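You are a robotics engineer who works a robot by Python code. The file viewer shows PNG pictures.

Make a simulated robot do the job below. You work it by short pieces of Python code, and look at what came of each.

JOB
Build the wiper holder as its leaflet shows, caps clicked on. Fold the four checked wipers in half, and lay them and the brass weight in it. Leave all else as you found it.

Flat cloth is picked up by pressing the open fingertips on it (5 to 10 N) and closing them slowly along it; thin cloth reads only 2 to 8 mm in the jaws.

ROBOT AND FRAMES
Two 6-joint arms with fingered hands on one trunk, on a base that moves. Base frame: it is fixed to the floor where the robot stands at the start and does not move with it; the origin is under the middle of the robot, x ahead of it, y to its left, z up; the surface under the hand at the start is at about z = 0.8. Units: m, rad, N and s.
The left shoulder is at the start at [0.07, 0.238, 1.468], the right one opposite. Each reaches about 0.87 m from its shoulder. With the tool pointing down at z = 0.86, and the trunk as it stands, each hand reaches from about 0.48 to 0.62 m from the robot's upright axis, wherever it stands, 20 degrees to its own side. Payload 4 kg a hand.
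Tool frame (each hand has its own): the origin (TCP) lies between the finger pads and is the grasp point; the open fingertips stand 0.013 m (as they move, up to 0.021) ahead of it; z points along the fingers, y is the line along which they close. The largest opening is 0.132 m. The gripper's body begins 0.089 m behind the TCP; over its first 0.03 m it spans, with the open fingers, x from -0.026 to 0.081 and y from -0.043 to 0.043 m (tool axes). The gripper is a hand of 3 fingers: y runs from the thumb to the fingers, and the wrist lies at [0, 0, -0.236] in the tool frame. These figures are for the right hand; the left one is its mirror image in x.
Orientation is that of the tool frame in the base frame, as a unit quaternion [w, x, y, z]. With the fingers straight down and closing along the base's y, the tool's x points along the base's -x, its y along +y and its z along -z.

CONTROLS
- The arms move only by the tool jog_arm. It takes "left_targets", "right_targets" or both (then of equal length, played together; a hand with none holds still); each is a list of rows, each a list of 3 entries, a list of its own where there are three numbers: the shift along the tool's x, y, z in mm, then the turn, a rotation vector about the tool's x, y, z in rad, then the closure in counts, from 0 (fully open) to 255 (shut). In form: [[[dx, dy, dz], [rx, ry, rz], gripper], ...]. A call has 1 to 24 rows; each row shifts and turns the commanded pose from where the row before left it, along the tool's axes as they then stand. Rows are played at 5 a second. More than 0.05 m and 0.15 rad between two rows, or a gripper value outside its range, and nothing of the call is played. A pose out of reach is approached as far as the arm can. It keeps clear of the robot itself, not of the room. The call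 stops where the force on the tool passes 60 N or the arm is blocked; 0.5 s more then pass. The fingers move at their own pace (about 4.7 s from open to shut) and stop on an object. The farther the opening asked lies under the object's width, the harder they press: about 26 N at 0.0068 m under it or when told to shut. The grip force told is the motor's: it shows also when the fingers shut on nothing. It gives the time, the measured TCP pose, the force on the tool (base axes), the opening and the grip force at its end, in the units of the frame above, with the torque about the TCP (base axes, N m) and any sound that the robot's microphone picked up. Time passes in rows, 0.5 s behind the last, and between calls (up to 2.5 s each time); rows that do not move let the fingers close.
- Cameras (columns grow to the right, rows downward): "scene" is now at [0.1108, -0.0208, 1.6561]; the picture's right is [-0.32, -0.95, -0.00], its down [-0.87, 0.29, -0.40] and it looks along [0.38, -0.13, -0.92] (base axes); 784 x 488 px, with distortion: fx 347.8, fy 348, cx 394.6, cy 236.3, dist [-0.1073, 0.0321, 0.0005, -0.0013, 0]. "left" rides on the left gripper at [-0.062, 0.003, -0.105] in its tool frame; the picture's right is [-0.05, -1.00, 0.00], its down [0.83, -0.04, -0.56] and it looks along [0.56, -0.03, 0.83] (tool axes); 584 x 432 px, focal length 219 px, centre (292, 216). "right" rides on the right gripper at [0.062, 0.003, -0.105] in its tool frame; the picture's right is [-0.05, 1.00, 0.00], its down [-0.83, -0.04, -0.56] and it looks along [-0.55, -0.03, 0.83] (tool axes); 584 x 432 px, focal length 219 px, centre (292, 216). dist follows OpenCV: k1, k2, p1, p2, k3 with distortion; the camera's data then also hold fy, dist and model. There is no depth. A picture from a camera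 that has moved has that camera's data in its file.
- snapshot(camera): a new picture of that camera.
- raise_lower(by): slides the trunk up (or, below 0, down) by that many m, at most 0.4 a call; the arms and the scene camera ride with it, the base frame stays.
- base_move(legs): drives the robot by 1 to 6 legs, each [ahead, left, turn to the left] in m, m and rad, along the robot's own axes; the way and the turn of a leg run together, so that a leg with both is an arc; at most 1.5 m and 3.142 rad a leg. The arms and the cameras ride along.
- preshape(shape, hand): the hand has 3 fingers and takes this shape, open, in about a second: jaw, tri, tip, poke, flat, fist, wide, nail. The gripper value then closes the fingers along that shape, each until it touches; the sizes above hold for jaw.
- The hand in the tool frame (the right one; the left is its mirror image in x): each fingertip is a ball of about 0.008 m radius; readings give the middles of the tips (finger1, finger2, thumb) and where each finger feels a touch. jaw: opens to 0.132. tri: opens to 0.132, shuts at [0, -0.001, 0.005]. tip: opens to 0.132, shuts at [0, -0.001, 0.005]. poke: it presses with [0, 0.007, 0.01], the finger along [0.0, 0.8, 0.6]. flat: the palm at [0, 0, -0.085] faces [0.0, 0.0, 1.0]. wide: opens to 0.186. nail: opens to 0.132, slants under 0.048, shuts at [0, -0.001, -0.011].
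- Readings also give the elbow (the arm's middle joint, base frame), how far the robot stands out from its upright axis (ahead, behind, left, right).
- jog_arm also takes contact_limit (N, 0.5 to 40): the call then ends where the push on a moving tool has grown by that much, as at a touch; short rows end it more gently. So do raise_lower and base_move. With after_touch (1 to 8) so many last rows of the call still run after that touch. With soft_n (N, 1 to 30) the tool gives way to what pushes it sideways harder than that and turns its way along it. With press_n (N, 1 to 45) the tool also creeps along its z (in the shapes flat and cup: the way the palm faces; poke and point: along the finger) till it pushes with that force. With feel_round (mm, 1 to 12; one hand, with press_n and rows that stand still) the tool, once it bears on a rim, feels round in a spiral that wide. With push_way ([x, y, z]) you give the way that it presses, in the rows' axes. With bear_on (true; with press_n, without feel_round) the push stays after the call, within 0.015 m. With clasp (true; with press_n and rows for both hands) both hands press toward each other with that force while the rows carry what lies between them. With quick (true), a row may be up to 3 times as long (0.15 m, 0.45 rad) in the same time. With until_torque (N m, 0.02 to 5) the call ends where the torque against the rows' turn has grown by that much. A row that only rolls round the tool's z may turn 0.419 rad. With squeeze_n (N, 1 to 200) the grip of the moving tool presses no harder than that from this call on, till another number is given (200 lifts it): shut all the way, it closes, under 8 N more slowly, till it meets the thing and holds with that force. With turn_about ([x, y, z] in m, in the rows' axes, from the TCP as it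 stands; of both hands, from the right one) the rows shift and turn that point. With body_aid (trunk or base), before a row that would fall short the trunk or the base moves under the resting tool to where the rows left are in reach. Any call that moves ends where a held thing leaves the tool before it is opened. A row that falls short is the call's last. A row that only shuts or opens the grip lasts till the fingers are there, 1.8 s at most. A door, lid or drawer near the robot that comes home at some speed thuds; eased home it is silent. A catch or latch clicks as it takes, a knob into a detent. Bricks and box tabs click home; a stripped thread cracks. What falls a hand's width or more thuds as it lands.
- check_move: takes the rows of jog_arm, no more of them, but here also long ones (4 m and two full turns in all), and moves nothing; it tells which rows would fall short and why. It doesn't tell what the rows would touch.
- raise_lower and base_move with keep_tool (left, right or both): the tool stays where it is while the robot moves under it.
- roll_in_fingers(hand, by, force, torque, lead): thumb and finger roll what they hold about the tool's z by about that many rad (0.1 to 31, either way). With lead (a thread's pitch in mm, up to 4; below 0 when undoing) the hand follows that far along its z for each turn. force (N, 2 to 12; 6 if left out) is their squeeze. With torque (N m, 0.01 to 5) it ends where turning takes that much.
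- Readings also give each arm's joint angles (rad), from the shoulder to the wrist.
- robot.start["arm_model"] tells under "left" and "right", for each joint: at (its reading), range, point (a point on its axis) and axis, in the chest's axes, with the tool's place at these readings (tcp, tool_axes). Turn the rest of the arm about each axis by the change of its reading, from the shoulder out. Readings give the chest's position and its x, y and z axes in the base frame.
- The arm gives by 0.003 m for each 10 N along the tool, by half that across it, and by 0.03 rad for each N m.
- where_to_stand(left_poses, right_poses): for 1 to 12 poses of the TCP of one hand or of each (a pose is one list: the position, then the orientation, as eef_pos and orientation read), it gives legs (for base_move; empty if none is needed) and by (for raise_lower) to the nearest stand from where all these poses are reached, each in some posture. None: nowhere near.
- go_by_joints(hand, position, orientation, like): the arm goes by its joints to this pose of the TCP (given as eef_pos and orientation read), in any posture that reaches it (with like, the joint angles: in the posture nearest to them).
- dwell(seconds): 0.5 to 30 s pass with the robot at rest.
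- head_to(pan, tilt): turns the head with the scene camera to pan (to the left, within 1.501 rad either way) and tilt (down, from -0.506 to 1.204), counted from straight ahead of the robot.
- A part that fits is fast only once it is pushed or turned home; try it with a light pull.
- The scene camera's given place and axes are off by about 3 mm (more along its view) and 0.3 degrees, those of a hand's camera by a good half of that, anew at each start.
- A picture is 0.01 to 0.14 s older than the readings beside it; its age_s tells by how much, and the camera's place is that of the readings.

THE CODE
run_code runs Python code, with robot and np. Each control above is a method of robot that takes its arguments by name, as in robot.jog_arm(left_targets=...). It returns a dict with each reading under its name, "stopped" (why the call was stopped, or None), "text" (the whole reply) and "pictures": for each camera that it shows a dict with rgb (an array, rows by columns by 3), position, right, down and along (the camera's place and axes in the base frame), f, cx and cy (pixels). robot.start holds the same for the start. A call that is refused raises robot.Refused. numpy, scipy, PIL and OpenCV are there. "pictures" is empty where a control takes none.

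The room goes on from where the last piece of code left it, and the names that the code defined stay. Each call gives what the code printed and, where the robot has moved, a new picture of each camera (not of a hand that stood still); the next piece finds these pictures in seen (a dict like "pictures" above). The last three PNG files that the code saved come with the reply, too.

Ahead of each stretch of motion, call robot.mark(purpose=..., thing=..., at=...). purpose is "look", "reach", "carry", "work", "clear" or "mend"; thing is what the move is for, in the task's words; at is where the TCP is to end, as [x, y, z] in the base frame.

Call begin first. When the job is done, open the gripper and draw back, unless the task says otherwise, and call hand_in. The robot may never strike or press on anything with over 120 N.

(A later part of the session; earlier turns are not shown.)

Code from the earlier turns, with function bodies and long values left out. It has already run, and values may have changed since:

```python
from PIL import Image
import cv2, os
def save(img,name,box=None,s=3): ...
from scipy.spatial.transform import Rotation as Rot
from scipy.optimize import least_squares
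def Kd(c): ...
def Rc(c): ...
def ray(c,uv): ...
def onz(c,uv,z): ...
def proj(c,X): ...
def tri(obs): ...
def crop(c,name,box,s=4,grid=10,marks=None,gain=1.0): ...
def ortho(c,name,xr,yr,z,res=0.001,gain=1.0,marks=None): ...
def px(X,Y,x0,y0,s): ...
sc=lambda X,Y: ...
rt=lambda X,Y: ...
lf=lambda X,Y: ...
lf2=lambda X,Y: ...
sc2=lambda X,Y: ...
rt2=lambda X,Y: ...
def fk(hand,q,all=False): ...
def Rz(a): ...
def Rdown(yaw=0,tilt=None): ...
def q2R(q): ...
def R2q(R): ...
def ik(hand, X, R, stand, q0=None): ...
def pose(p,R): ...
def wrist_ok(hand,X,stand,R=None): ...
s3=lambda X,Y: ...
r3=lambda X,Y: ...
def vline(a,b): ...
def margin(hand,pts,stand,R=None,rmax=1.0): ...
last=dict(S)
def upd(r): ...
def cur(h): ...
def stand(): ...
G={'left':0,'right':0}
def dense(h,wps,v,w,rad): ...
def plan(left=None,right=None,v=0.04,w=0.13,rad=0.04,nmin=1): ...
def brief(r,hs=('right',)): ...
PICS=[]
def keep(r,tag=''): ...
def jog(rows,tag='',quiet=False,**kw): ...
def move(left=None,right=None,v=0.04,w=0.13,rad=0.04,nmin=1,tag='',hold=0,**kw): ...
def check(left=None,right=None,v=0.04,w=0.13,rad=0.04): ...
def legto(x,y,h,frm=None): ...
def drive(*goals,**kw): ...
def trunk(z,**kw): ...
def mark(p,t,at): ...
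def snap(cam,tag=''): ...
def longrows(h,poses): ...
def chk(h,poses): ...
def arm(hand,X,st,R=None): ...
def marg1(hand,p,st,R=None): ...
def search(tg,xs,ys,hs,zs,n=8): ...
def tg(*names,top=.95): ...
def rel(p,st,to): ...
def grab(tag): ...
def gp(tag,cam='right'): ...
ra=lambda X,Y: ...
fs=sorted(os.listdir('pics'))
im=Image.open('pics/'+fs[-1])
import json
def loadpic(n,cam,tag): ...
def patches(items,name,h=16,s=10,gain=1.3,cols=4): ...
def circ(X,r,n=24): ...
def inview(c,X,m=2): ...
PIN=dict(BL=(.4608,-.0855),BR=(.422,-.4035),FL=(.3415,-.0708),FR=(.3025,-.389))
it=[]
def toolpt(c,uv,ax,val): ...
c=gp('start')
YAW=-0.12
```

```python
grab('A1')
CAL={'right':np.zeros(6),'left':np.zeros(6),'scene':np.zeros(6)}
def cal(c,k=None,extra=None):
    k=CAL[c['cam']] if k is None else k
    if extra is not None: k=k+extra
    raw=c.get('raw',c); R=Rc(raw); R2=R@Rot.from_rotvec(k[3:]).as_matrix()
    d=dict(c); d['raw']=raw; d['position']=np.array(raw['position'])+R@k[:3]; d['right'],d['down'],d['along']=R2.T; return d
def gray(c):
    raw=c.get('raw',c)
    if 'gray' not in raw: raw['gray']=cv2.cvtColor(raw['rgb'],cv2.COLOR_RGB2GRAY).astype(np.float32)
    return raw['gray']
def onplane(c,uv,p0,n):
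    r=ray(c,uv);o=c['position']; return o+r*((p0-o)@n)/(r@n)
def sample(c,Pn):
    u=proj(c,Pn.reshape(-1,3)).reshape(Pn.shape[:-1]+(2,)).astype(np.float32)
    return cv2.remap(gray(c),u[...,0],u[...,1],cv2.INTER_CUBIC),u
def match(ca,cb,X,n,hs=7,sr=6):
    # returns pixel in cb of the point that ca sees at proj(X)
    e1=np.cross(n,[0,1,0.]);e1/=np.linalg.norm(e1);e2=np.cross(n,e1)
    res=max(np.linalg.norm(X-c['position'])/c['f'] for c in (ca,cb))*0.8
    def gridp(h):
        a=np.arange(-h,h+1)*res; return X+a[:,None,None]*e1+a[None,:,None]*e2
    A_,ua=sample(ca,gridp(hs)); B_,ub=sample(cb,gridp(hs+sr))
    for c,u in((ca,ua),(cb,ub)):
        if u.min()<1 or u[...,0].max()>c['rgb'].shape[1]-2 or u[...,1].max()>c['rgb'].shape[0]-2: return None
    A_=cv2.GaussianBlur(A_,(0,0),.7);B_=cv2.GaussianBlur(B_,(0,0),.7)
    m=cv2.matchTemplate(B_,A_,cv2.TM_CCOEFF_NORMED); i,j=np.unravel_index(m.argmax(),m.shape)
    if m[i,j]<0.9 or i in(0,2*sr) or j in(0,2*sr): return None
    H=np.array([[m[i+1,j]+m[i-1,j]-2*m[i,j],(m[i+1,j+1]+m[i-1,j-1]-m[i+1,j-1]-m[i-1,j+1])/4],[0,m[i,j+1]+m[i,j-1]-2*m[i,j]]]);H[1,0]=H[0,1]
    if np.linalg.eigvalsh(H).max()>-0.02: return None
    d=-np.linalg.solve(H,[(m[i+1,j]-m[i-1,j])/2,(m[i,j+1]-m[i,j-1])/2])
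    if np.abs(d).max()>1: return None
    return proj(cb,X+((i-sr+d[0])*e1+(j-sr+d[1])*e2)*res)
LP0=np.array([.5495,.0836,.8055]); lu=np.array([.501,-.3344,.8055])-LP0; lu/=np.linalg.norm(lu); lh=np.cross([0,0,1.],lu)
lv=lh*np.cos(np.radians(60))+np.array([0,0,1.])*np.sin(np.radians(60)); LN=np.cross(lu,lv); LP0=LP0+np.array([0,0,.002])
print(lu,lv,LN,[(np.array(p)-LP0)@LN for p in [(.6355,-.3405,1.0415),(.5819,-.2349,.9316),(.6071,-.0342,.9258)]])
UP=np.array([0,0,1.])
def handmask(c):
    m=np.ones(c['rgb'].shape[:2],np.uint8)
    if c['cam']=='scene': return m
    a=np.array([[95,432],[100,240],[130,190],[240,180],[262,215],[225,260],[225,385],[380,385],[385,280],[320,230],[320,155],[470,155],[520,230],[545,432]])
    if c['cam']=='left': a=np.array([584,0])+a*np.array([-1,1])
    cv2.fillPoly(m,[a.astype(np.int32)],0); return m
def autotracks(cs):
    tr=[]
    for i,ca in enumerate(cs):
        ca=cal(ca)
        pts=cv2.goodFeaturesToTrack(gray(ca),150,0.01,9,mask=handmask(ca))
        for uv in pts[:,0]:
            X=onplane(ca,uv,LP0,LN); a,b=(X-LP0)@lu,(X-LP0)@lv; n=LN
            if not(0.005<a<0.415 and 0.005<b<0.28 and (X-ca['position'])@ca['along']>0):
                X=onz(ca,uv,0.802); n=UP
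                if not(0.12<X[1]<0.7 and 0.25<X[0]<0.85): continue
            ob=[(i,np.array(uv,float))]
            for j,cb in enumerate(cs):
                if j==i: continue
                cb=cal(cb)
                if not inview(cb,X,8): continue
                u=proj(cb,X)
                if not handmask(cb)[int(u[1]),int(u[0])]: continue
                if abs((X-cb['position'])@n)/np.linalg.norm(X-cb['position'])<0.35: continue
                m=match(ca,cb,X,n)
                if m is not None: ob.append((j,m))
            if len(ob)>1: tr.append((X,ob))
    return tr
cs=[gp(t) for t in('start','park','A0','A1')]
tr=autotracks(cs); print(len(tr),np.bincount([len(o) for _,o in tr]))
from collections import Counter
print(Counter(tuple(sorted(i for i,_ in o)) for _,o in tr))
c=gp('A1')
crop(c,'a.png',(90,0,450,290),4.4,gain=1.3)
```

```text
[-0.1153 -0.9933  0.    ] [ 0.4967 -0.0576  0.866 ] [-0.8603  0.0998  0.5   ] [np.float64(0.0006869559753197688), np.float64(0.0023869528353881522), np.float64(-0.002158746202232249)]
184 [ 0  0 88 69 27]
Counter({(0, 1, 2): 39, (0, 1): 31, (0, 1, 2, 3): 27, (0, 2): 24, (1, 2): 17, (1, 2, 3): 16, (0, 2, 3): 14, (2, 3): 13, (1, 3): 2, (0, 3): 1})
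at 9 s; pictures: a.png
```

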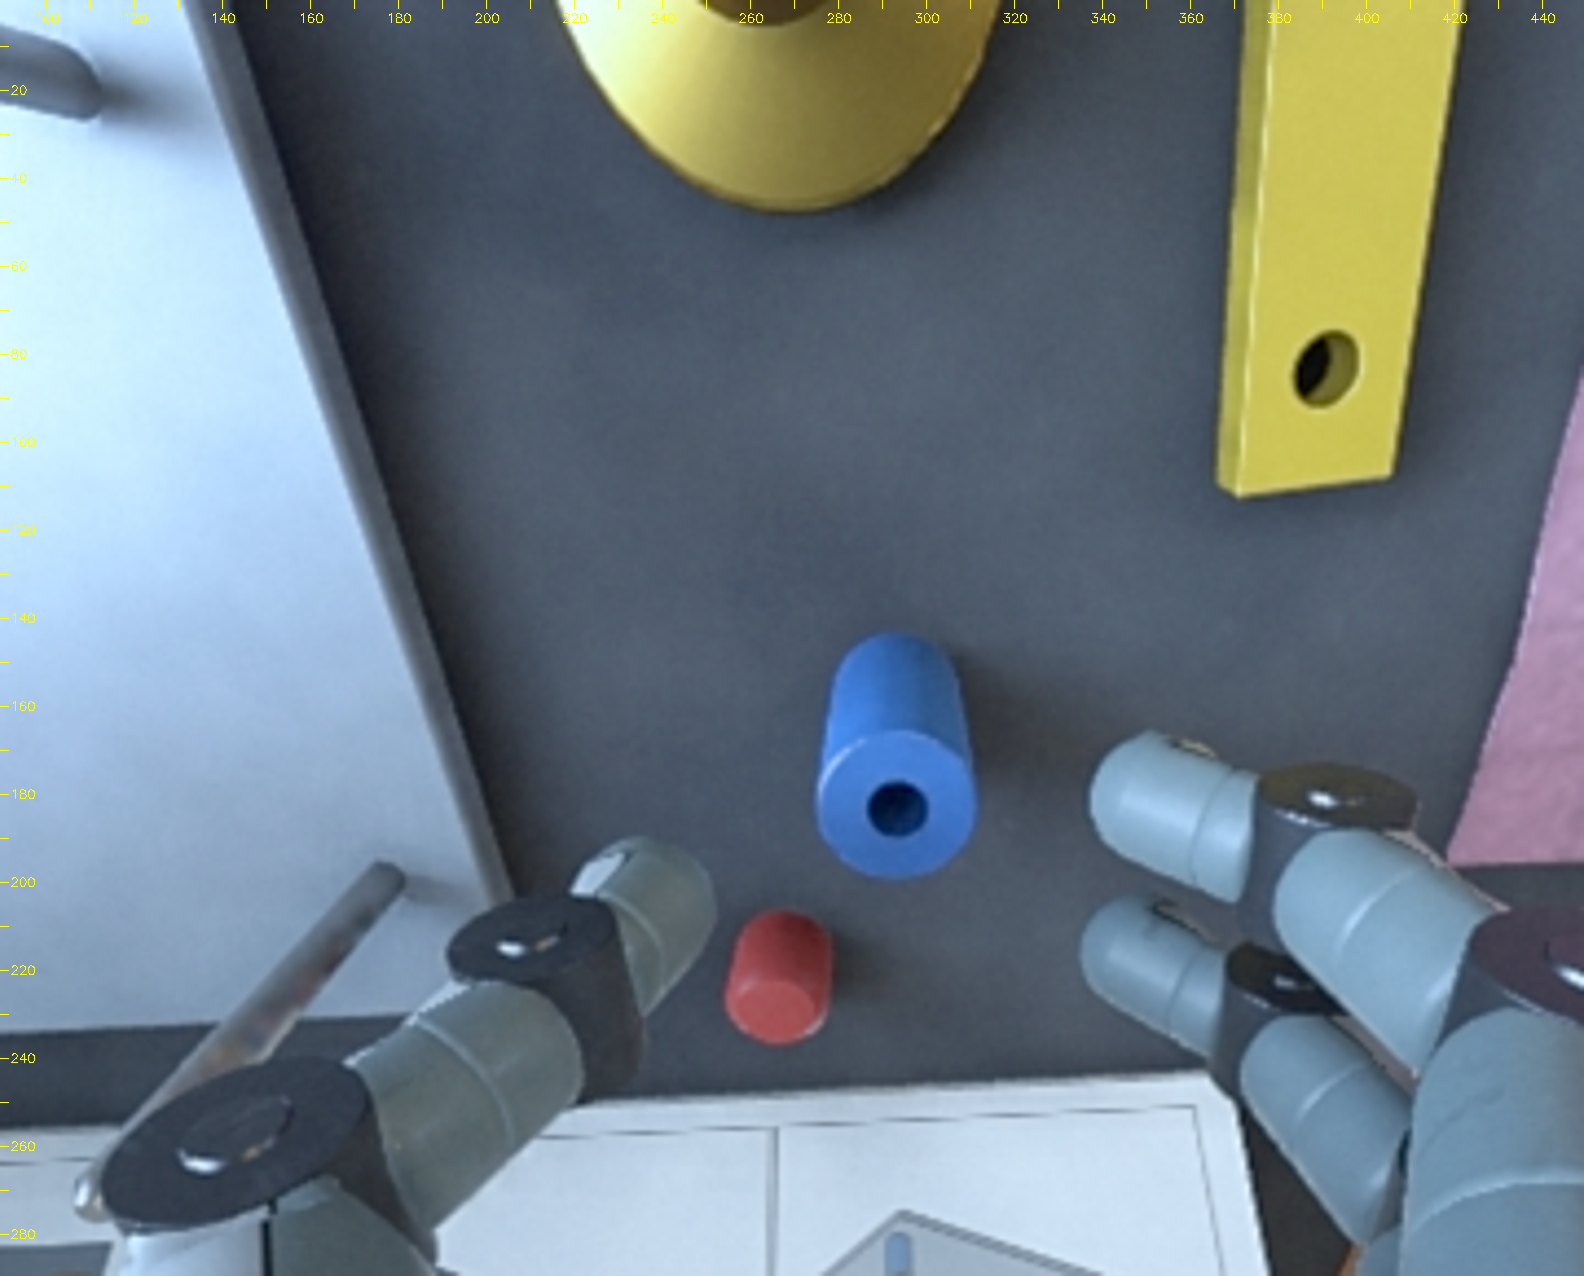

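```python
def ba(cs,tr,sp=0.0004,sr=0.0008,verbose=True):
    raws=[c.get('raw',c) for c in cs]; cams=sorted(set(c['cam'] for c in raws))
    I=np.array([i for _,o in tr for i,_ in o]); J=np.array([k for k,(_,o) in enumerate(tr) for _ in o])
    Dn=np.array([Rc(raws[i]).T@ray(raws[i],uv) for _,o in tr for i,uv in o]); F=np.array([raws[i]['f'] for i in I])
    R0=np.array([Rc(c) for c in raws]); O0=np.array([c['position'] for c in raws]); ci=np.array([cams.index(c['cam']) for c in raws]); nc=len(cams)
    Wt=np.ones(len(I))
    def solve(v):
        k=v[:6*nc].reshape(-1,6)[ci]+v[6*nc:].reshape(-1,6)
        R=R0@Rot.from_rotvec(k[:,3:]).as_matrix(); O=O0+np.einsum('nij,nj->ni',R0,k[:,:3])
        d=np.einsum('nij,nj->ni',R[I],Dn); M=np.eye(3)-d[:,:,None]*d[:,None,:]
        X0=np.array([t[0] for t in tr]); w=(Wt/np.linalg.norm(X0[J]-O[I],axis=1))**2
        Aa=np.zeros((len(tr),3,3))+1e-6*np.eye(3);b=1e-6*X0.copy()
        np.add.at(Aa,J,M*w[:,None,None]);np.add.at(b,J,np.einsum('nij,nj->ni',M,O[I])*w[:,None])
        X=np.linalg.solve(Aa,b[...,None])[...,0]
        xc=np.einsum('nji,nj->ni',R[I],X[J]-O[I]); xc/=np.linalg.norm(xc,axis=1)[:,None]
        return X,(xc-Dn)*F[:,None]
    sig=np.r_[np.concatenate([[.002]*3+[.004]*3 if c!='scene' else [.003]*3+[.006]*3 for c in cams]),np.tile([sp]*3+[sr]*3,len(raws))]
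    def f(v): return np.r_[(solve(v*sig)[1]*Wt[:,None]).ravel()/0.25,v]
    v=np.zeros(len(sig)); e0=np.linalg.norm(solve(v)[1],axis=1)
    for it in range(4):
        s=least_squares(f,v); v=s.x; X,e=solve(v*sig); en=np.linalg.norm(e,axis=1); Wt=1/np.sqrt(1+(en/0.3)**2)
    cov=np.sqrt(np.diag(np.linalg.inv(s.jac.T@s.jac)))*sig; v=v*sig
    if verbose:
        print('median px err',np.median(e0),'->',np.median(en))
        for i,c in enumerate(cams): print(c,v[6*i:6*i+6]*1000,'+-',cov[6*i:6*i+6]*1000)
        for c,k in zip(raws,v[6*nc:].reshape(-1,6)): print('  ',c['tag'],c['cam'],(k*1000).round(2))
    return {c:v[6*i:6*i+6] for i,c in enumerate(cams)},X
k,X=ba(cs,tr)
print('table z',np.median(X[X[:,2]<0.81][:,2]))
def colsample(c,Pn):
    u=proj(c,Pn.reshape(-1,3)).reshape(Pn.shape[:-1]+(2,)).astype(np.float32)
    return cv2.remap(c['rgb'].astype(np.float32),u[...,0],u[...,1],cv2.INTER_CUBIC),u
def fitcirc(c,X,r,dr=0.002,ang=(0,360),n=48,its=3,fixr=False):
    X=np.array(X,float); a=np.radians(np.linspace(ang[0],ang[1],n,endpoint=False)); D=np.stack([np.cos(a),np.sin(a),0*a],1)
    for it in range(its):
        rs=r+np.linspace(-dr,dr,41); v,u=colsample(c,X+rs[None,:,None]*D[:,None,:])
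        g=np.linalg.norm(np.gradient(v,axis=1),axis=2); g=cv2.GaussianBlur(g,(0,0),sigmaX=2,sigmaY=0.01); j=g.argmax(1); rr=rs[j]
        ok=(j>0)&(j<40)&(u[:,:,0].min(1)>0)&(u[:,:,1].min(1)>0)
        E=X[:2]+rr[ok,None]*D[ok,:2]
        s=least_squares(lambda p:np.linalg.norm(E-p[:2],axis=1)-(r if fixr else p[2]),[X[0],X[1],r],loss='cauchy',f_scale=0.00015)
        X[:2]=s.x[:2]; r=r if fixr else s.x[2]
    return X,r,np.median(np.abs(s.fun))
def pinline(c,xy,z0,z1,r=0.004,dr=0.0028):
    # lateral offset of a vertical pin as seen from camera: returns point on the centre plane and the plane normal
    xy=np.array(xy[:2],float)
    for it in range(3):
        d=xy-c['position'][:2]; L=np.linalg.norm(d); d/=L; n=np.array([-d[1],d[0],0]); re=r/np.sqrt(max(1-(r/L)**2,.1))
        zs=np.linspace(z0,z1,25); E=[]
        for sg in(-1,1):
            ts=sg*re+np.linspace(-dr,dr,57)
            v,u=colsample(c,np.array([xy[0],xy[1],0])+zs[:,None,None]*UP+ts[None,:,None]*n)
            ok=(u.min((1,2))>0)&(u[...,0].max(1)<c['rgb'].shape[1]-1)
            g=np.linalg.norm(np.gradient(v,axis=1),axis=2)[ok]; g=cv2.GaussianBlur(g,(0,0),sigmaX=1.5,sigmaY=1); g=(g/g.max(1,keepdims=True)).mean(0); E.append(ts[g.argmax()])
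        xy=xy+n[:2]*(E[0]+E[1])/2
    return xy,n[:2],E[1]-E[0]
def pinfit(obs):
    N=np.array([o[1] for o in obs]); b=np.array([o[0]@o[1] for o in obs]); x=np.linalg.lstsq(N,b,rcond=None)[0]; return x,((N@x-b)*1000).round(2),[round(o[2]*1000,1) for o in obs]
CAL['right']=k['right']
for t in('A0','A1'):
    c=cal(gp(t)); print(t,fitcirc(c,(.4457,.0213,.85),.0045),fitcirc(c,(.4457,.0213,.85),.012),fitcirc(c,(.4037,.094,.812),.0047))
print('BL',pinfit([pinline(cal(gp(t)),PIN['BL'],.82,z) for t,z in(('start',.88),('park',.88),('A0',.88),('A1',.85))]))
```

```text
median px err 0.24723490443944693 -> 0.041566658100820726
right [-0.3255 -0.4091 -0.2902 -2.2273  3.3065 -1.0579] +- [1.6969 1.7918 1.8959 2.7624 1.665  1.3912]
   start right [-0.06 -0.02  0.02  0.1  -0.14  0.22]
   park right [ 0.14 -0.13 -0.09  0.02  0.09 -0.48]
   A0 right [ 0.18  0.54 -0.16 -0.62  0.37  0.18]
   A1 right [-0.27 -0.4   0.22  0.41 -0.18  0.03]
table z 0.802094615995627
A0 (array([0.4461, 0.0218, 0.85  ]), np.float64(0.004361503900479078), np.float64(9.168419953764538e-05)) (array([0.4459, 0.0215, 0.85  ]), np.float64(0.012095261448742092), np.float64(0.0001305706045587121)) (array([0.4039, 0.0945, 0.812 ]), np.float64(0.0047368625697813815), np.float64(9.957614961536273e-05))
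A1 (array([0.4474, 0.0221, 0.85  ]), np.float64(0.004580568140681697), np.float64(1.0406293846410009e-05)) (array([0.447 , 0.0219, 0.85  ]), np.float64(0.012087258542250179), np.float64(9.916667988458215e-05)) (array([0.4048, 0.0952, 0.812 ]), np.float64(0.0049136792775114615), np.float64(9.385558340862599e-05))
BL (array([ 0.4615, -0.0846]), array([-0.22,  0.22,  0.45, -0.42]), [np.float64(7.8), np.float64(7.8), np.float64(7.4), np.float64(7.6)])
at 9 s; pictures: none, as the robot has not moved
```

```python
for t in ('start','A0','A1'):
    c=gp(t); p,R=c['tcp']; print(t,R.T@(c['position']-p),Rot.from_matrix(R.T@Rc(c)).as_rotvec(),c['tips'])
c=cal(gp('A1'))
for uv in [(351.3,180.6),(347.9,216.1),(238.4,203.6)]: print(toolpt(c,uv,2,0.0048))
for z in (.85,.852,.854):
    print(z,[fitcirc(cal(gp(t)),(.4462,.022,z),.012)[0] for t in ('A0','A1')])
print(gp('A1')['position'],cur('right')[0])
```

```text
start [ 0.0609  0.004  -0.1047] [-0.4534 -0.4775  1.5735] [[0.0122, 0.0743, 0.0055], [-0.0122, 0.0734, 0.0057], [-0.0006, -0.0751, 0.004]]
A0 [ 0.0612  0.0041 -0.1048] [-0.4536 -0.4769  1.5744] [[0.0123, 0.0361, 0.0042], [-0.0117, 0.0371, 0.0045], [0.0, -0.0394, 0.0056]]
A1 [ 0.061   0.0041 -0.1049] [-0.4524 -0.4762  1.5746] [[0.0121, 0.0331, 0.0049], [-0.0127, 0.0323, 0.0051], [-0.0001, -0.0329, 0.0043]]
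[0.0094 0.0337 0.0048]
[-0.0139  0.034   0.0048]
[-0.0016 -0.0303  0.0048]
0.85 [array([0.4459, 0.0215, 0.85  ]), array([0.4471, 0.0219, 0.85  ])]
0.852 [array([0.4453, 0.0215, 0.852 ]), array([0.4461, 0.022 , 0.852 ])]
0.854 [array([0.4447, 0.0216, 0.854 ]), array([0.4452, 0.0221, 0.854 ])]
[0.3857 0.0323 0.9817] [0.4459 0.0204 0.877 ]
at 9 s; pictures: none, as the robot has not moved
```

```python
c=gp('A1'); Rtc=c['tcp'][1].T@Rc(c)
def setcam(dtool,rot): CAL['right']=np.r_[Rtc.T@np.array(dtool),rot]
ROT=k['right'][3:].copy()
setcam((0.0015,-0.0013,0),ROT)
s1=fitcirc(cal(gp('A1')),(.4445,.021,.8525),.012)[0]; print(s1)
MOUNT=np.array([0.061,0.004,-0.1048])
R=Rdown(YAW); tgt=s1-R@np.array([0,0.001,0]); tgt[2]=0.833
mark('reach','blue sleeve',tgt)
r=move(right=[dict(p=tgt,R=R,g=180)],v=0.018)
r=jog({'right':[[[0,0,0],[0,0,0],255]]},squeeze_n=20)
print(r['text'])
```

```text
[0.4448 0.0212 0.8525]
t 10.2 stopped: None
  right [0.4451 0.0203 0.833 ] rpy [ 0.006 -0.002 -0.122] F [-0.1, 0.0, 0.2] T [0.01, -0.02, 0.0] open 0.0385 grip 0.0
  | right joints allow a turn about the tool's z of: [4.363, -1.571]
t 11.8 stopped: None
  right [0.4443 0.0199 0.833 ] rpy [ 0.004  0.    -0.122] F [-0.1, -0.2, 0.0] T [0.03, -0.02, 0.0] open 0.0145 grip 20.2
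  | right_touch: [[0.0093, 0.0092, 0.0053], [-0.0078, 0.0102, 0.0051], [0.0002, -0.009, 0.0039]]
  | right joints allow a turn about the tool's z of: [4.363, -1.571]
time_s: 11.8
left_eef_pos: [0.2451, 0.5983, 0.9637]
left_orientation: [-0.001, 0.672, 0.74, -0.001]
left_wrist_force: [0.0, 0.0, -0.1]
left_mean force: [0.06, -0.05, -0.11]
left_wrist_torque: [0.0, 0.0, 0.01]
left_opening: 0.132
left_grasp_force: 0.1
left_shape: jaw
left_fingertips: [[-0.012, 0.0738, 0.0054], [0.0122, 0.0735, 0.0045], [0.0, -0.0752, 0.0038]]
left_joint angles: [-0.178, 0.494, 0.0, 2.061, 0.503, -1.826, 0.232]
left_elbow: [-0.068, 0.626, 1.147]
right_eef_pos: [0.4443, 0.0199, 0.833]
right_orientation: [0.0, 0.061, 0.998, 0.002]
right_wrist_force: [-0.1, -0.2, 0.0]
right_mean force: [-0.09, -0.13, 0.09]
right_wrist_torque: [0.03, -0.02, 0.0]
right_opening: 0.0145
right_grasp_force: 20.2
right_shape: jaw
right_fingertips: [[0.0114, 0.0154, 0.005], [-0.0117, 0.0144, 0.0052], [0.0, -0.0157, 0.0027]]
right_touch: [[0.0093, 0.0092, 0.0053], [-0.0078, 0.0102, 0.0051], [0.0002, -0.009, 0.0039]]
right_joint angles: [0.281, 0.058, 0.0, 1.19, 0.059, -1.47, -1.374]
right_elbow: [0.132, -0.003, 1.131]
right joints allow a turn about the tool's z of: [4.363, -1.571]
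trunk travel left (down, up): [-0.876, 0.064]
robot x, y, heading: [-0.0785, 0.235, 0.099]
stands out: [0.54, 0.26, 0.46, 0.32]
chest position: [-0.0769, 0.2344, 1.43]
chest axes: [[0.9954, 0.0958, -0.0019], [-0.0958, 0.9954, -0.0004], [0.0019, 0.0005, 1.0]]
head pan, tilt: [-0.328, 1.154]
at 12 s; pictures: scene, right
```

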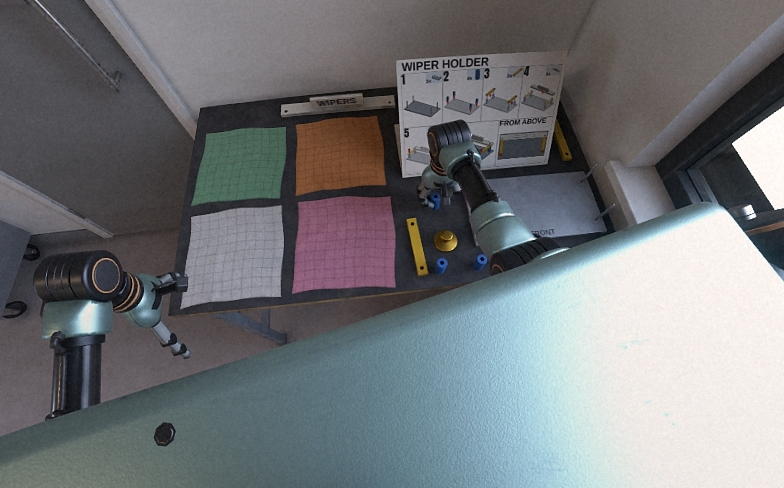

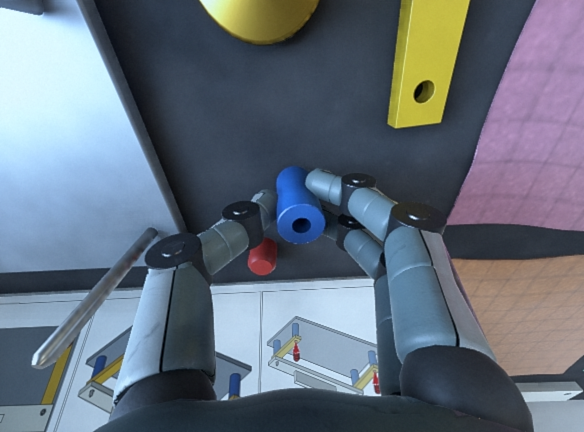

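```python
_grab=grab
def grab(tag):
    out={}
    for k,c in seen.items():
        c=dict(c); c['cam']=k; c['tag']=tag; c['t']=last['time_s']
        if k!='scene':
            c['tcp']=cur(k); c['tips']=last[k+'_fingertips']
            if k=='right':
                R=Rc(c)@RTC.T; c['tcp']=(c['position']-R@MOUNT,R)
        PICS.append(c); out[k]=c
    return out
RTC=Rot.from_rotvec([-0.4534,-0.4771,1.5740]).as_matrix()
grab('A2'); c=cal(gp('A2')); print(c['tcp'][0])
def cylpts(top,ax,r,L,n=36):
    ax=ax/np.linalg.norm(ax); e1=np.cross(ax,[0,1,0.]);e1/=np.linalg.norm(e1);e2=np.cross(ax,e1)
    a=np.linspace(0,2*np.pi,n,endpoint=False); C=r*(np.cos(a)[:,None]*e1+np.sin(a)[:,None]*e2)
    return np.vstack([top+C,top-ax*L+C])
print(fitcirc(c,(.4448,.024,.8525),.012,dr=.003),fitcirc(c,(.4448,.024,.8525),.0045))
crop(c,'a.png',(240,150,380,290),9,gain=1.4,marks=proj(c,cylpts(s1,UP,.012,.05)))
```

```text
[0.4442 0.0202 0.833 ]
(array([0.4449, 0.0239, 0.8525]), np.float64(0.01174396447847129), np.float64(0.00015099670467153166)) (array([0.4451, 0.0241, 0.8525]), np.float64(0.004538826554659078), np.float64(8.50146284954072e-05))
at 12 s; pictures: a.png
```

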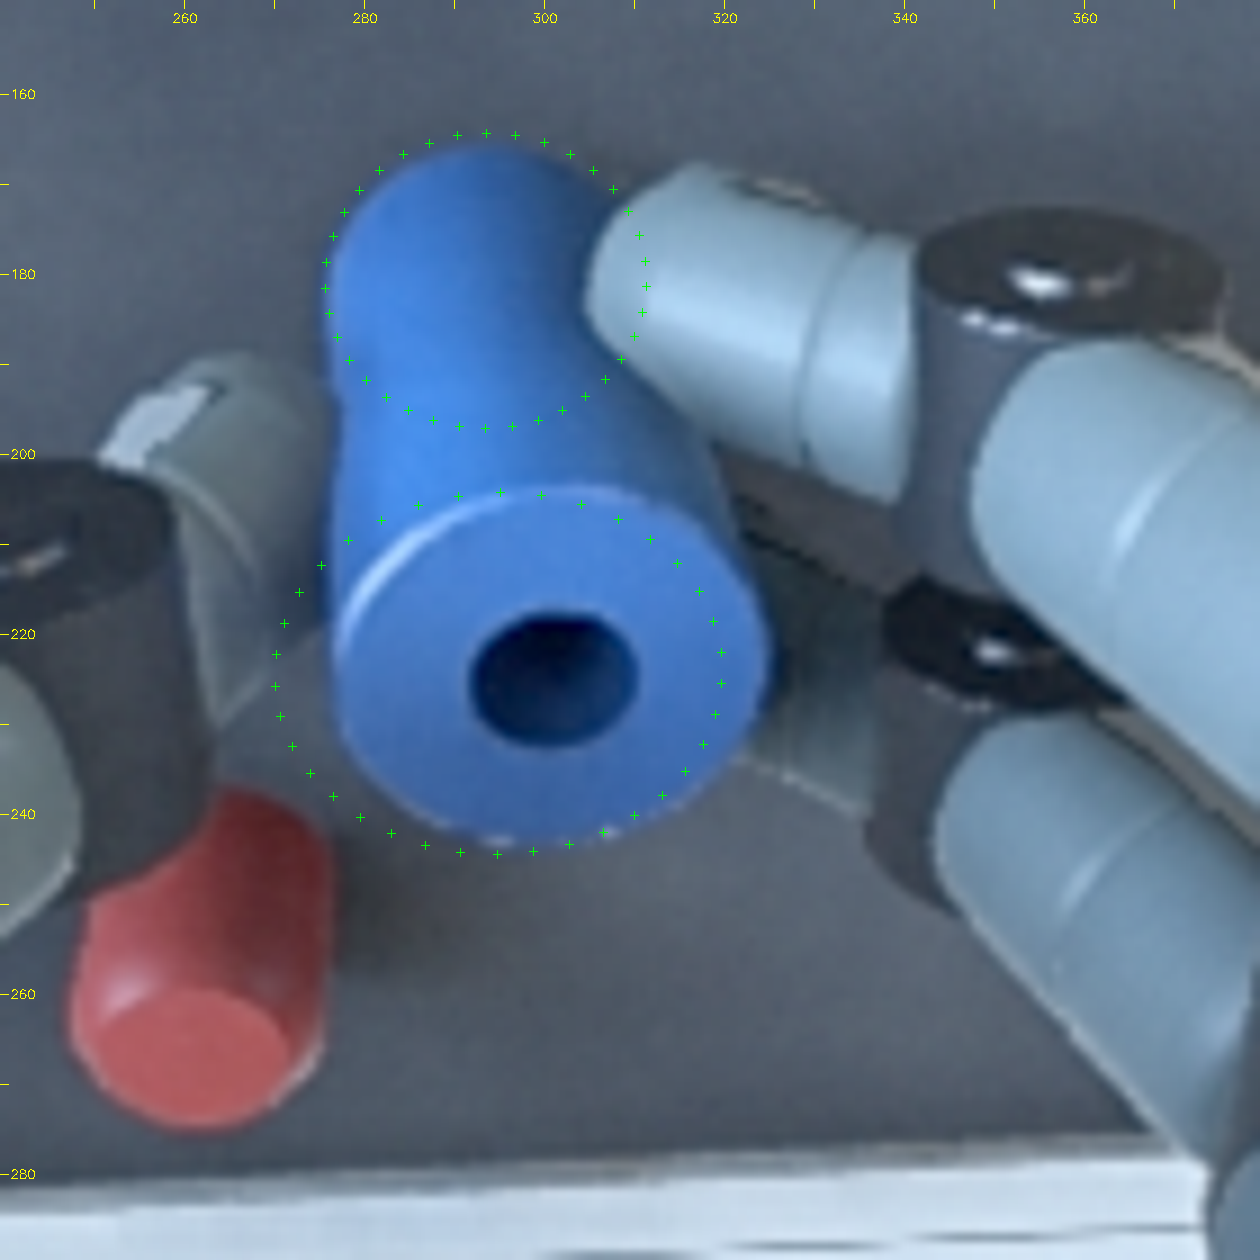

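```python
def edgesearch(c,U,N,w=3.0):
    ts=np.linspace(-w,w,31); u=(U[:,None,:]+ts[None,:,None]*N[:,None,:]).astype(np.float32)
    v=cv2.remap(c['rgb'].astype(np.float32),u[...,0],u[...,1],cv2.INTER_CUBIC)
    g=np.linalg.norm(np.gradient(v,axis=1),axis=2); g=cv2.GaussianBlur(g,(0,0),sigmaX=1.5,sigmaY=0.01); j=g.argmax(1)
    return U+ts[j,None]*N,(j>0)&(j<30),g.max(1)
def cylmodel(c,top,ax,r,L,rh,side=(0.02,0.3,0.75,0.98)):
    ax=ax/np.linalg.norm(ax); d=c['position']-top; e1=d-ax*(d@ax); rho=np.linalg.norm(e1); e1/=rho; e2=np.cross(ax,e1)
    al=np.arccos(min(r/rho,1)); Pn=[];Tn=[]
    def arc(cen,rr,a):
        for t in a: Pn.append(cen+rr*(np.cos(t)*e1+np.sin(t)*e2)); Tn.append(-np.sin(t)*e1+np.cos(t)*e2)
    arc(top,r,np.linspace(al*.9,2*np.pi-al*.9,24))
    if rh: arc(top,rh,np.linspace(0,2*np.pi,16,endpoint=False))
    arc(top-ax*L,r,np.linspace(-al*.85,al*.85,24))
    for sg in(-1,1):
        for s in np.r_[np.linspace(side[0],side[1],5),np.linspace(side[2],side[3],5)]:
            Pn.append(top-ax*L*s+r*(np.cos(al)*e1+sg*np.sin(al)*e2)); Tn.append(ax)
    Pn=np.array(Pn);Tn=np.array(Tn); U=proj(c,Pn); t=proj(c,Pn+1e-4*Tn)-U; t/=np.linalg.norm(t,axis=1)[:,None]
    return U,np.stack([-t[:,1],t[:,0]],1)
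def fitcyl(c,top,ax,r=.012,L=.05,rh=.0046,zs=0.001,name='a.png',w=3.0):
    v=np.r_[top,ax[:2]/ax[2]]; z0=top[2]
    for it in range(5):
        U,N=cylmodel(c,v[:3],np.r_[v[3:],1],r,L,rh); E,ok,g=edgesearch(c,U,N,w if it<2 else 2.0)
        def f(v):
            U,N=cylmodel(c,v[:3],np.r_[v[3:],1],r,L,rh); return np.r_[((U-E)*N).sum(1)[ok],(v[2]-z0)/zs*0.3]
        s=least_squares(f,v,loss='cauchy',f_scale=0.3,x_scale=[1e-3]*3+[.02]*2); v=s.x
    ax=np.r_[v[3:],1];ax/=np.linalg.norm(ax)
    U,N=cylmodel(c,v[:3],ax,r,L,rh); m=U.mean(0).astype(int)
    if name: crop(c,name,(m[0]-60,m[1]-65,m[0]+60,m[1]+55),7,gain=1.4,marks=U)
    print('top',v[:3],'bottom',v[:3]-ax*L,'tilt',v[3:],'res',np.median(np.abs(s.fun)).round(2))
    return v[:3],ax
def held(c,top,ax,L):
    p,R=c['tcp']; return R.T@(top-ax*L-p),R.T@ax
def upright(axt,yaw):
    R=Rdown(yaw); a=R@axt; rv=np.cross(a,UP); return Rot.from_rotvec(rv/max(np.linalg.norm(rv),1e-9)*np.arcsin(np.linalg.norm(rv))).as_matrix()@R
fitcyl(cal(gp('A1')),s1,UP,name=None)
top,ax=fitcyl(c,np.array([.445,.024,.8525]),np.array([0,.055,1]))
bt,axt=held(c,top,ax,.05); print(bt,axt)
obs=[pinline(cal(gp(t)),PIN['BL'],.82,z) for t,z in(('start',.88),('park',.88),('A0',.88),('A1',.85),('A2',.885))]
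print('BL',pinfit(obs)); print(pinfit(obs[2:]),[o[1] for o in obs])
for z in (.812,.814):
  print(z,[fitcirc(cal(gp(t)),(.460,-.0855,z),.004,ang=a,fixr=True)[0] for t,a in(('A0',(60,190)),('A1',(60,190)),('A2',(60,190)),('park',(190,320)),('start',(190,320)))])
```

```text
top [0.4462 0.021  0.8499] bottom [0.4461 0.0211 0.7999] tilt [ 0.0027 -0.0026] res 0.15
top [0.4467 0.0239 0.8503] bottom [0.4466 0.0209 0.8003] tilt [0.0016 0.0606] res 0.15
[-0.0023  0.0008  0.0326] [ 0.0059  0.0644 -0.9979]
BL (array([ 0.4605, -0.0853]), array([-0.08,  0.06,  0.56, -0.31, -0.25]), [np.float64(7.8), np.float64(7.9), np.float64(7.4), np.float64(7.6), np.float64(8.0)])
(array([ 0.4723, -0.1025]), array([ 0.04,  0.09, -0.13]), [np.float64(7.4), np.float64(7.6), np.float64(8.0)]) [array([-0.9529,  0.3033]), array([-0.9879,  0.155 ]), array([0.8099, 0.5865]), array([0.8349, 0.5504]), array([0.8274, 0.5617])]
0.812 [array([ 0.4603, -0.0858,  0.812 ]), array([ 0.4613, -0.0859,  0.812 ]), array([ 0.4609, -0.0856,  0.812 ]), array([ 0.4606, -0.0848,  0.812 ]), array([ 0.4605, -0.0846,  0.812 ])]
0.814 [array([ 0.4596, -0.0849,  0.814 ]), array([ 0.4604, -0.0846,  0.814 ]), array([ 0.4597, -0.0839,  0.814 ]), array([ 0.4605, -0.0859,  0.814 ]), array([ 0.4601, -0.0861,  0.814 ])]
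at 12 s; pictures: a.png
```

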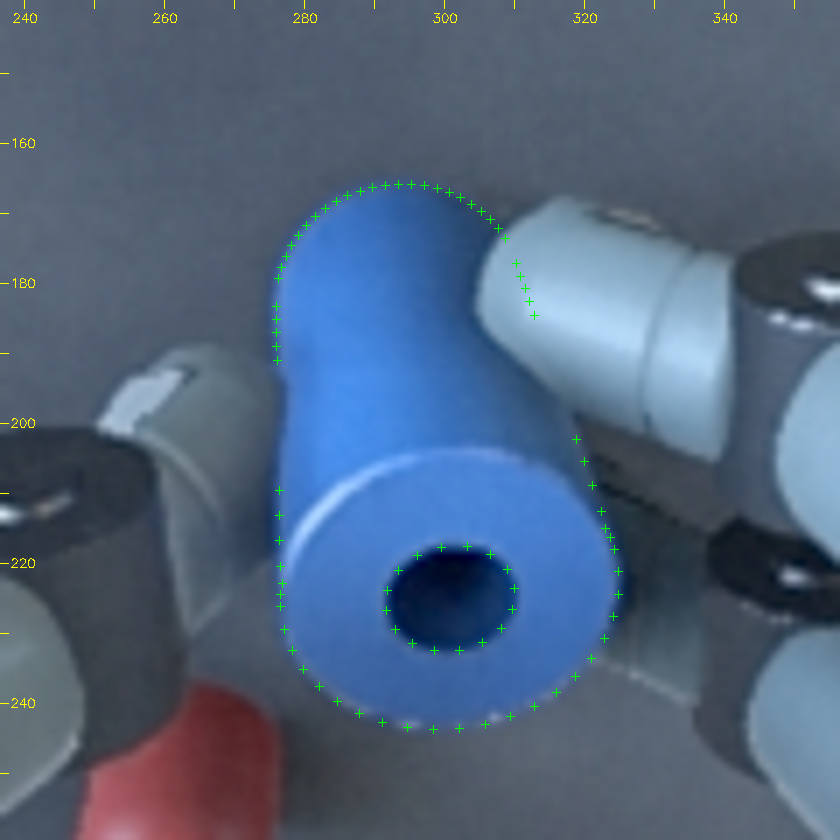

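```python
cs=[gp(t) for t in('start','park','A0','A1','A2')]
tr=autotracks(cs); k,X=ba(cs,tr)
m=X[:,2]<0.81; print('cloth z',np.percentile(X[m,2],[25,50,75]),m.sum())
for z in (.811,.813,.815):
    print(z,[fitcirc(cal(gp(t)),(.403,.094,z),.0048)[:2] for t in ('A0','A1','A2')])
c=cal(gp('A2')); crop(c,'a.png',(370,50,470,140),9,gain=1.3)
```

```text
median px err 0.2814464817811784 -> 0.04851700008234425
right [-0.247  -0.3882 -0.3103 -2.891   3.2424 -0.77  ] +- [1.6902 1.7883 1.892  2.5114 1.5764 1.318 ]
   start right [-0.07 -0.03  0.03  0.13 -0.22  0.13]
   park right [ 0.13 -0.12 -0.06  0.02  0.15 -0.39]
   A0 right [ 0.26  0.55 -0.13 -0.63  0.44  0.05]
   A1 right [-0.15 -0.36  0.27  0.43 -0.04 -0.01]
   A2 right [-0.18 -0.04 -0.11 -0.07 -0.2   0.19]
cloth z [0.8024 0.8027 0.803 ] 3
0.811 [(array([0.4029, 0.0939, 0.811 ]), np.float64(0.004753603629366209)), (array([0.4038, 0.0947, 0.811 ]), np.float64(0.004940896500572019)), (array([0.4036, 0.095 , 0.811 ]), np.float64(0.004997654962521833))]
0.813 [(array([0.4027, 0.0934, 0.813 ]), np.float64(0.004715343367619808)), (array([0.4036, 0.094 , 0.813 ]), np.float64(0.0048805404187049345)), (array([0.4033, 0.0939, 0.813 ]), np.float64(0.004922588525410808))]
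0.815 [(array([0.4025, 0.0928, 0.815 ]), np.float64(0.004673711940132296)), (array([0.4034, 0.0932, 0.815 ]), np.float64(0.004820545111714481)), (array([0.403 , 0.0929, 0.815 ]), np.float64(0.004856413603561824))]
at 12 s; pictures: a.png
```

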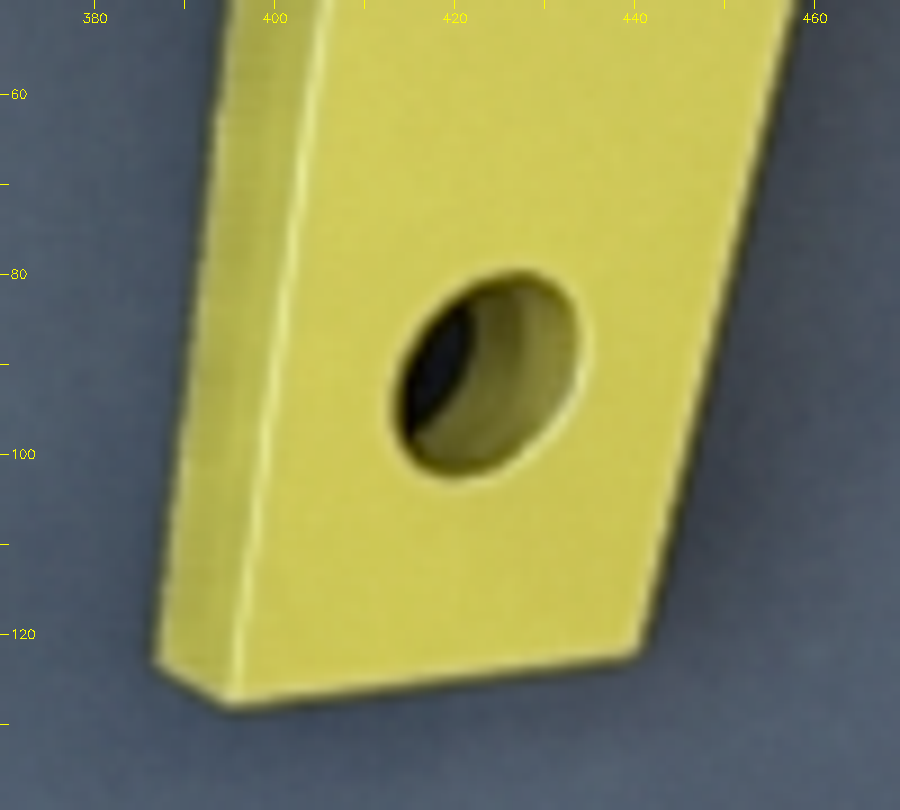

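```python
c=cal(gp('A2'))
top,ax=fitcyl(c,np.array([.446,.024,.8515]),np.array([0,.06,1]),zs=0.00005,name=None)
bt,axt=held(c,top,ax,.05); print(bt,axt)
PIN['BL']=np.array([.4605,-.0853])
R=upright(axt,YAW); tgt=np.r_[PIN['BL'],0.9075]-R@bt; print(tgt)
mark('carry','blue sleeve',tgt-np.array([0,0,.094]))
p0=cur('right')[0]
r=move(right=[dict(p=p0+[0,0,.02],v=.02),dict(p=(p0[0]+.003,p0[1]-.015,.952),R=R),dict(p=tgt+[0,0,.012]),dict(p=tgt,v=.012)],v=0.035,rad=0.04)
```

```text
top [0.4465 0.0239 0.8505] bottom [0.4465 0.0209 0.8006] tilt [0.0002 0.0617] res 0.14
[-0.0022  0.0008  0.0324] [ 0.0074  0.0654 -0.9978]
[ 0.4582 -0.088   0.9398]
t 14.0 stopped: None
  right [ 0.4587 -0.0887  0.9397] rpy [ 0.066  0.01  -0.116] F [-0.2, 0.0, -0.1] T [0.0, -0.03, 0.0] open 0.0145 grip 19.8
  | right_touch: [[0.0082, 0.0105, 0.0048], [-0.0083, 0.0103, 0.0043], [-0.0001, -0.0091, 0.0032]]
  | right joints allow a turn about the tool's z of: [4.363, -1.571]
at 14 s; pictures: scene, right
```

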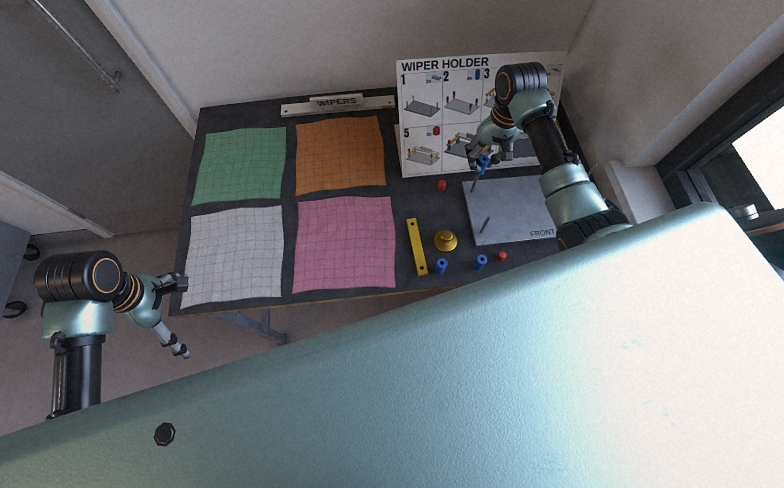

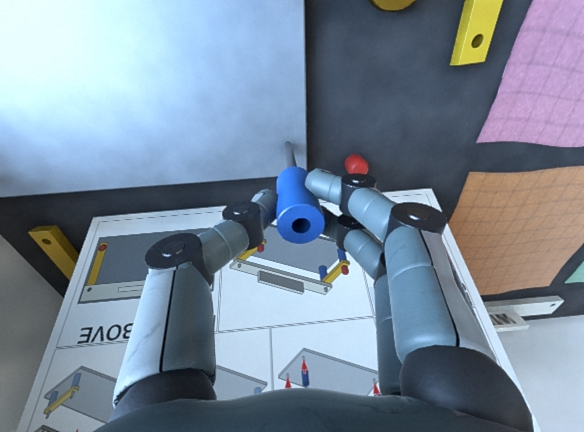

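```python
grab('A3'); c=cal(gp('A3')); p,R=c['tcp']; print(p,cur('right')[0])
def inhand(c,bt,axt,L):
    p,R=c['tcp']; return p+R@bt+R@axt*L,R@axt
t0,a0=inhand(c,bt,axt,.05)
top,ax=fitcyl(c,t0,a0,zs=0.0002,name=None)
print(held(c,top,ax,.05))
print(pinline(c,PIN['BL'],.82,.865), fitcirc(c,(*PIN['BL'],.813),.004,ang=(110,240),fixr=True))
U,_=cylmodel(c,top,ax,.012,.05,.0046)
crop(c,'a.png',(250,125,350,250),8,gain=1.4,marks=np.vstack([U[::2],proj(c,circ((*PIN['BL'],.813),.004,8)),proj(c,circ((*PIN['BL'],.86),.004,8))]))
```

```text
[ 0.4587 -0.0885  0.9398] [ 0.4587 -0.0887  0.9397]
top [ 0.4622 -0.0861  0.9559] bottom [ 0.4617 -0.0858  0.9059] tilt [ 0.0114 -0.0053] res 0.26
(array([-0.0029,  0.0008,  0.034 ]), array([-0.0015,  0.0618, -0.9981]))
(array([ 0.4605, -0.0851]), array([-0.0106,  0.9999]), np.float64(0.007816050914854562)) (array([ 0.4607, -0.0852,  0.813 ]), 0.004, np.float64(7.946746867211214e-05))
at 14 s; pictures: a.png
```

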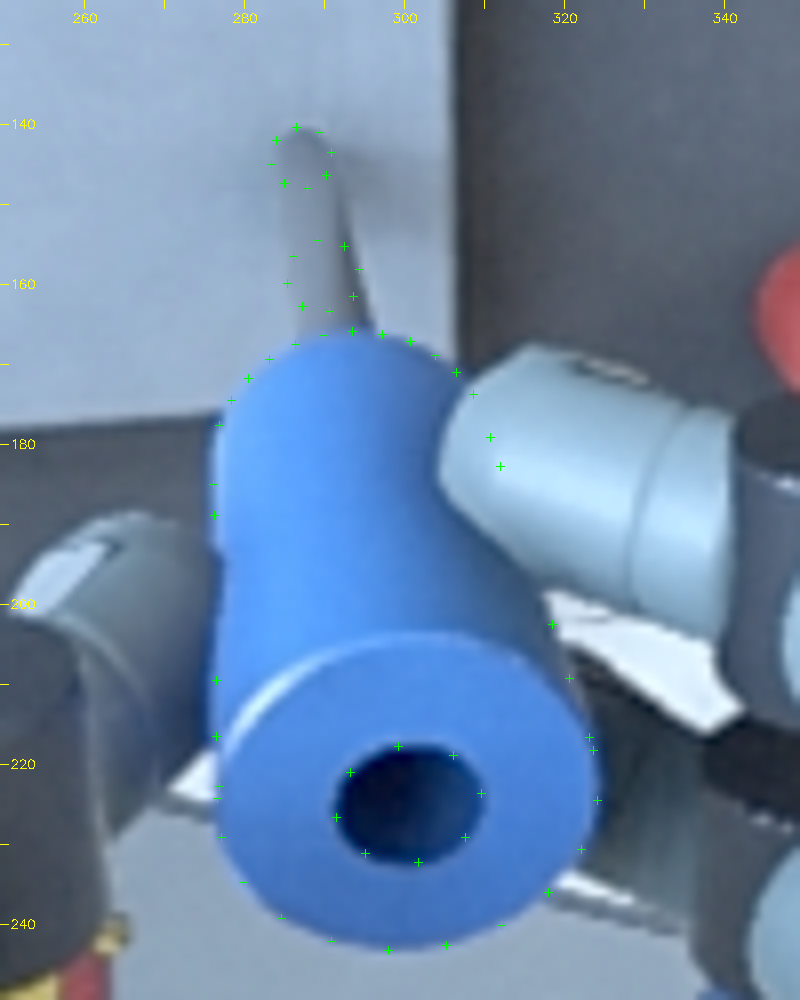

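```python
def fitcyl(c,top,ax,r=.012,L=.05,rh=.0046,name='a.png',w=3.0,side=(0.02,0.3,0.75,0.98)):
    z0=top[2]; v=np.r_[top[:2],ax[:2]/ax[2],r]
    M=lambda v:cylmodel(c,np.r_[v[:2],z0],np.r_[v[2:4],1],v[4],L,rh,side)
    for it in range(5):
        U,N=M(v); E,ok,g=edgesearch(c,U,N,w if it<2 else 2.0)
        def f(v):
            U,N=M(v); return ((U-E)*N).sum(1)[ok]
        s=least_squares(f,v,loss='cauchy',f_scale=0.3,x_scale=[1e-3]*2+[.02]*2+[1e-3]); v=s.x
    ax=np.r_[v[2:4],1];ax/=np.linalg.norm(ax); top=np.r_[v[:2],z0]
    U,N=M(v); m=U.mean(0).astype(int)
    if name: crop(c,name,(m[0]-60,m[1]-65,m[0]+60,m[1]+55),7,gain=1.4,marks=U[::2])
    print('top',top,'bottom',top-ax*L,'tilt',v[2:4],'r',v[4].round(5),'res',np.median(np.abs(s.fun)).round(2))
    return top,ax
c2=cal(gp('A2')); top,ax=fitcyl(c2,np.array([.446,.024,.8515]),np.array([0,.06,1]),name=None); bt,axt=held(c2,top,ax,.05); print(bt,axt)
t0,a0=inhand(c,bt,axt,.05); top,ax=fitcyl(c,t0,a0,name=None); print(held(c,top,ax,.05))
bot=top-ax*.05
def wrows(h,steps,g=None):
    R=cur(h)[1]; return [[[float(a) for a in R.T@np.array(s,float)*1000],[0,0,0],G[h] if g is None else g] for s in steps]
d=np.r_[np.array([.4606,-.0852])-bot[:2],0]; print(d)
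dz=lambda a:[0,0,-a]
steps=[d+dz(.003)]+[dz(.0015)]*8
rest=bot[2]-.015-.8165
steps+=[dz(rest/2)]*2+[dz(.0012)]*3
mark('carry','blue sleeve',p+np.sum(steps,0))
r=jog({'right':wrows('right',steps)},contact_limit=4)
```

```text
top [0.4458 0.024  0.8515] bottom [0.4459 0.0209 0.8016] tilt [-0.0019  0.0626] r 0.01179 res 0.14
[-0.0016  0.0008  0.0314] [ 0.0096  0.0659 -0.9978]
top [ 0.4603 -0.086   0.9586] bottom [ 0.4602 -0.0859  0.9086] tilt [ 0.0029 -0.0028] r 0.01159 res 0.24
(array([-0.0015,  0.0007,  0.0314]), array([ 0.0072,  0.0633, -0.998 ]))
[0.0004 0.0007 0.    ]
t 19.7 stopped: None
  right [ 0.4586 -0.0879  0.8444] rpy [ 0.066  0.01  -0.114] F [-0.2, -0.2, -0.1] T [0.03, -0.04, 0.0] open 0.0145 grip 20.0
  | right_touch: [[0.0089, 0.0095, 0.0051], [-0.0081, 0.0101, 0.0047], [-0.0005, -0.01, 0.0039]]
  | right joints allow a turn about the tool's z of: [4.363, -1.396]
at 20 s; pictures: scene, right
```

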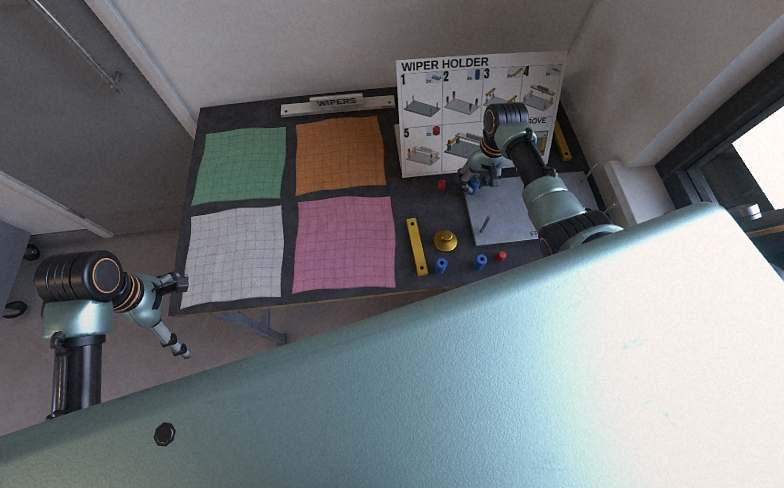

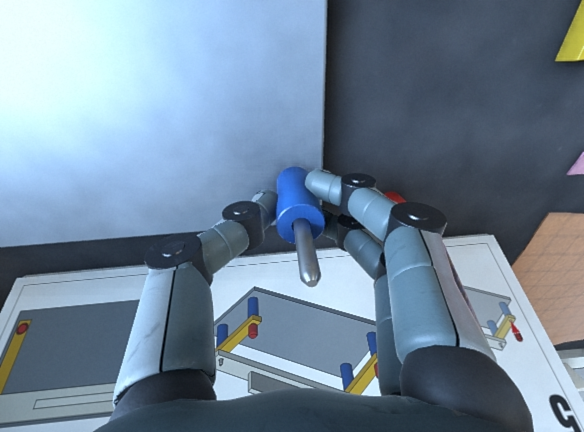

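```python
grab('A4')
c=cal(gp('A4')); crop(c,'a.png',(250,180,350,300),7,gain=1.4,marks=np.vstack([proj(c,circ((*PIN['BL'],z),r,8)) for z,r in((.897,.004),(.901,.002))]))
p0,R0=cur('right')
W=[dict(p=p0+[0,0,.082],R=R0,g=165),dict(p=(.30,.035,.915),R=Rdown(YAW)),dict(p=(.273,.056,.878),v=.025)]
check(right=W)
mark('clear','blue sleeve',p0+[0,0,.08])
r=jog({'right':[[[0,0,0],[0,0,0],175]]},quiet=True)
mark('reach','blue sleeve',(.273,.056,.833))
r=move(right=W,rad=.02)
```

```text
10 rows: every row is in reach
right fingertips at the last pose, as now bent (base frame): [[0.264, 0.073, 0.872], [0.288, 0.07, 0.872], [0.272, 0.042, 0.874]]
t 23.9 stopped: None
  right [0.2749 0.0563 0.878 ] rpy [ 0.     0.    -0.122] F [0.1, -0.1, -0.1] T [0.02, 0.02, 0.01] open 0.0465 grip 0.0
  | right joints allow a turn about the tool's z of: [4.363, -1.571]
at 24 s; pictures: scene, right, a.png
```

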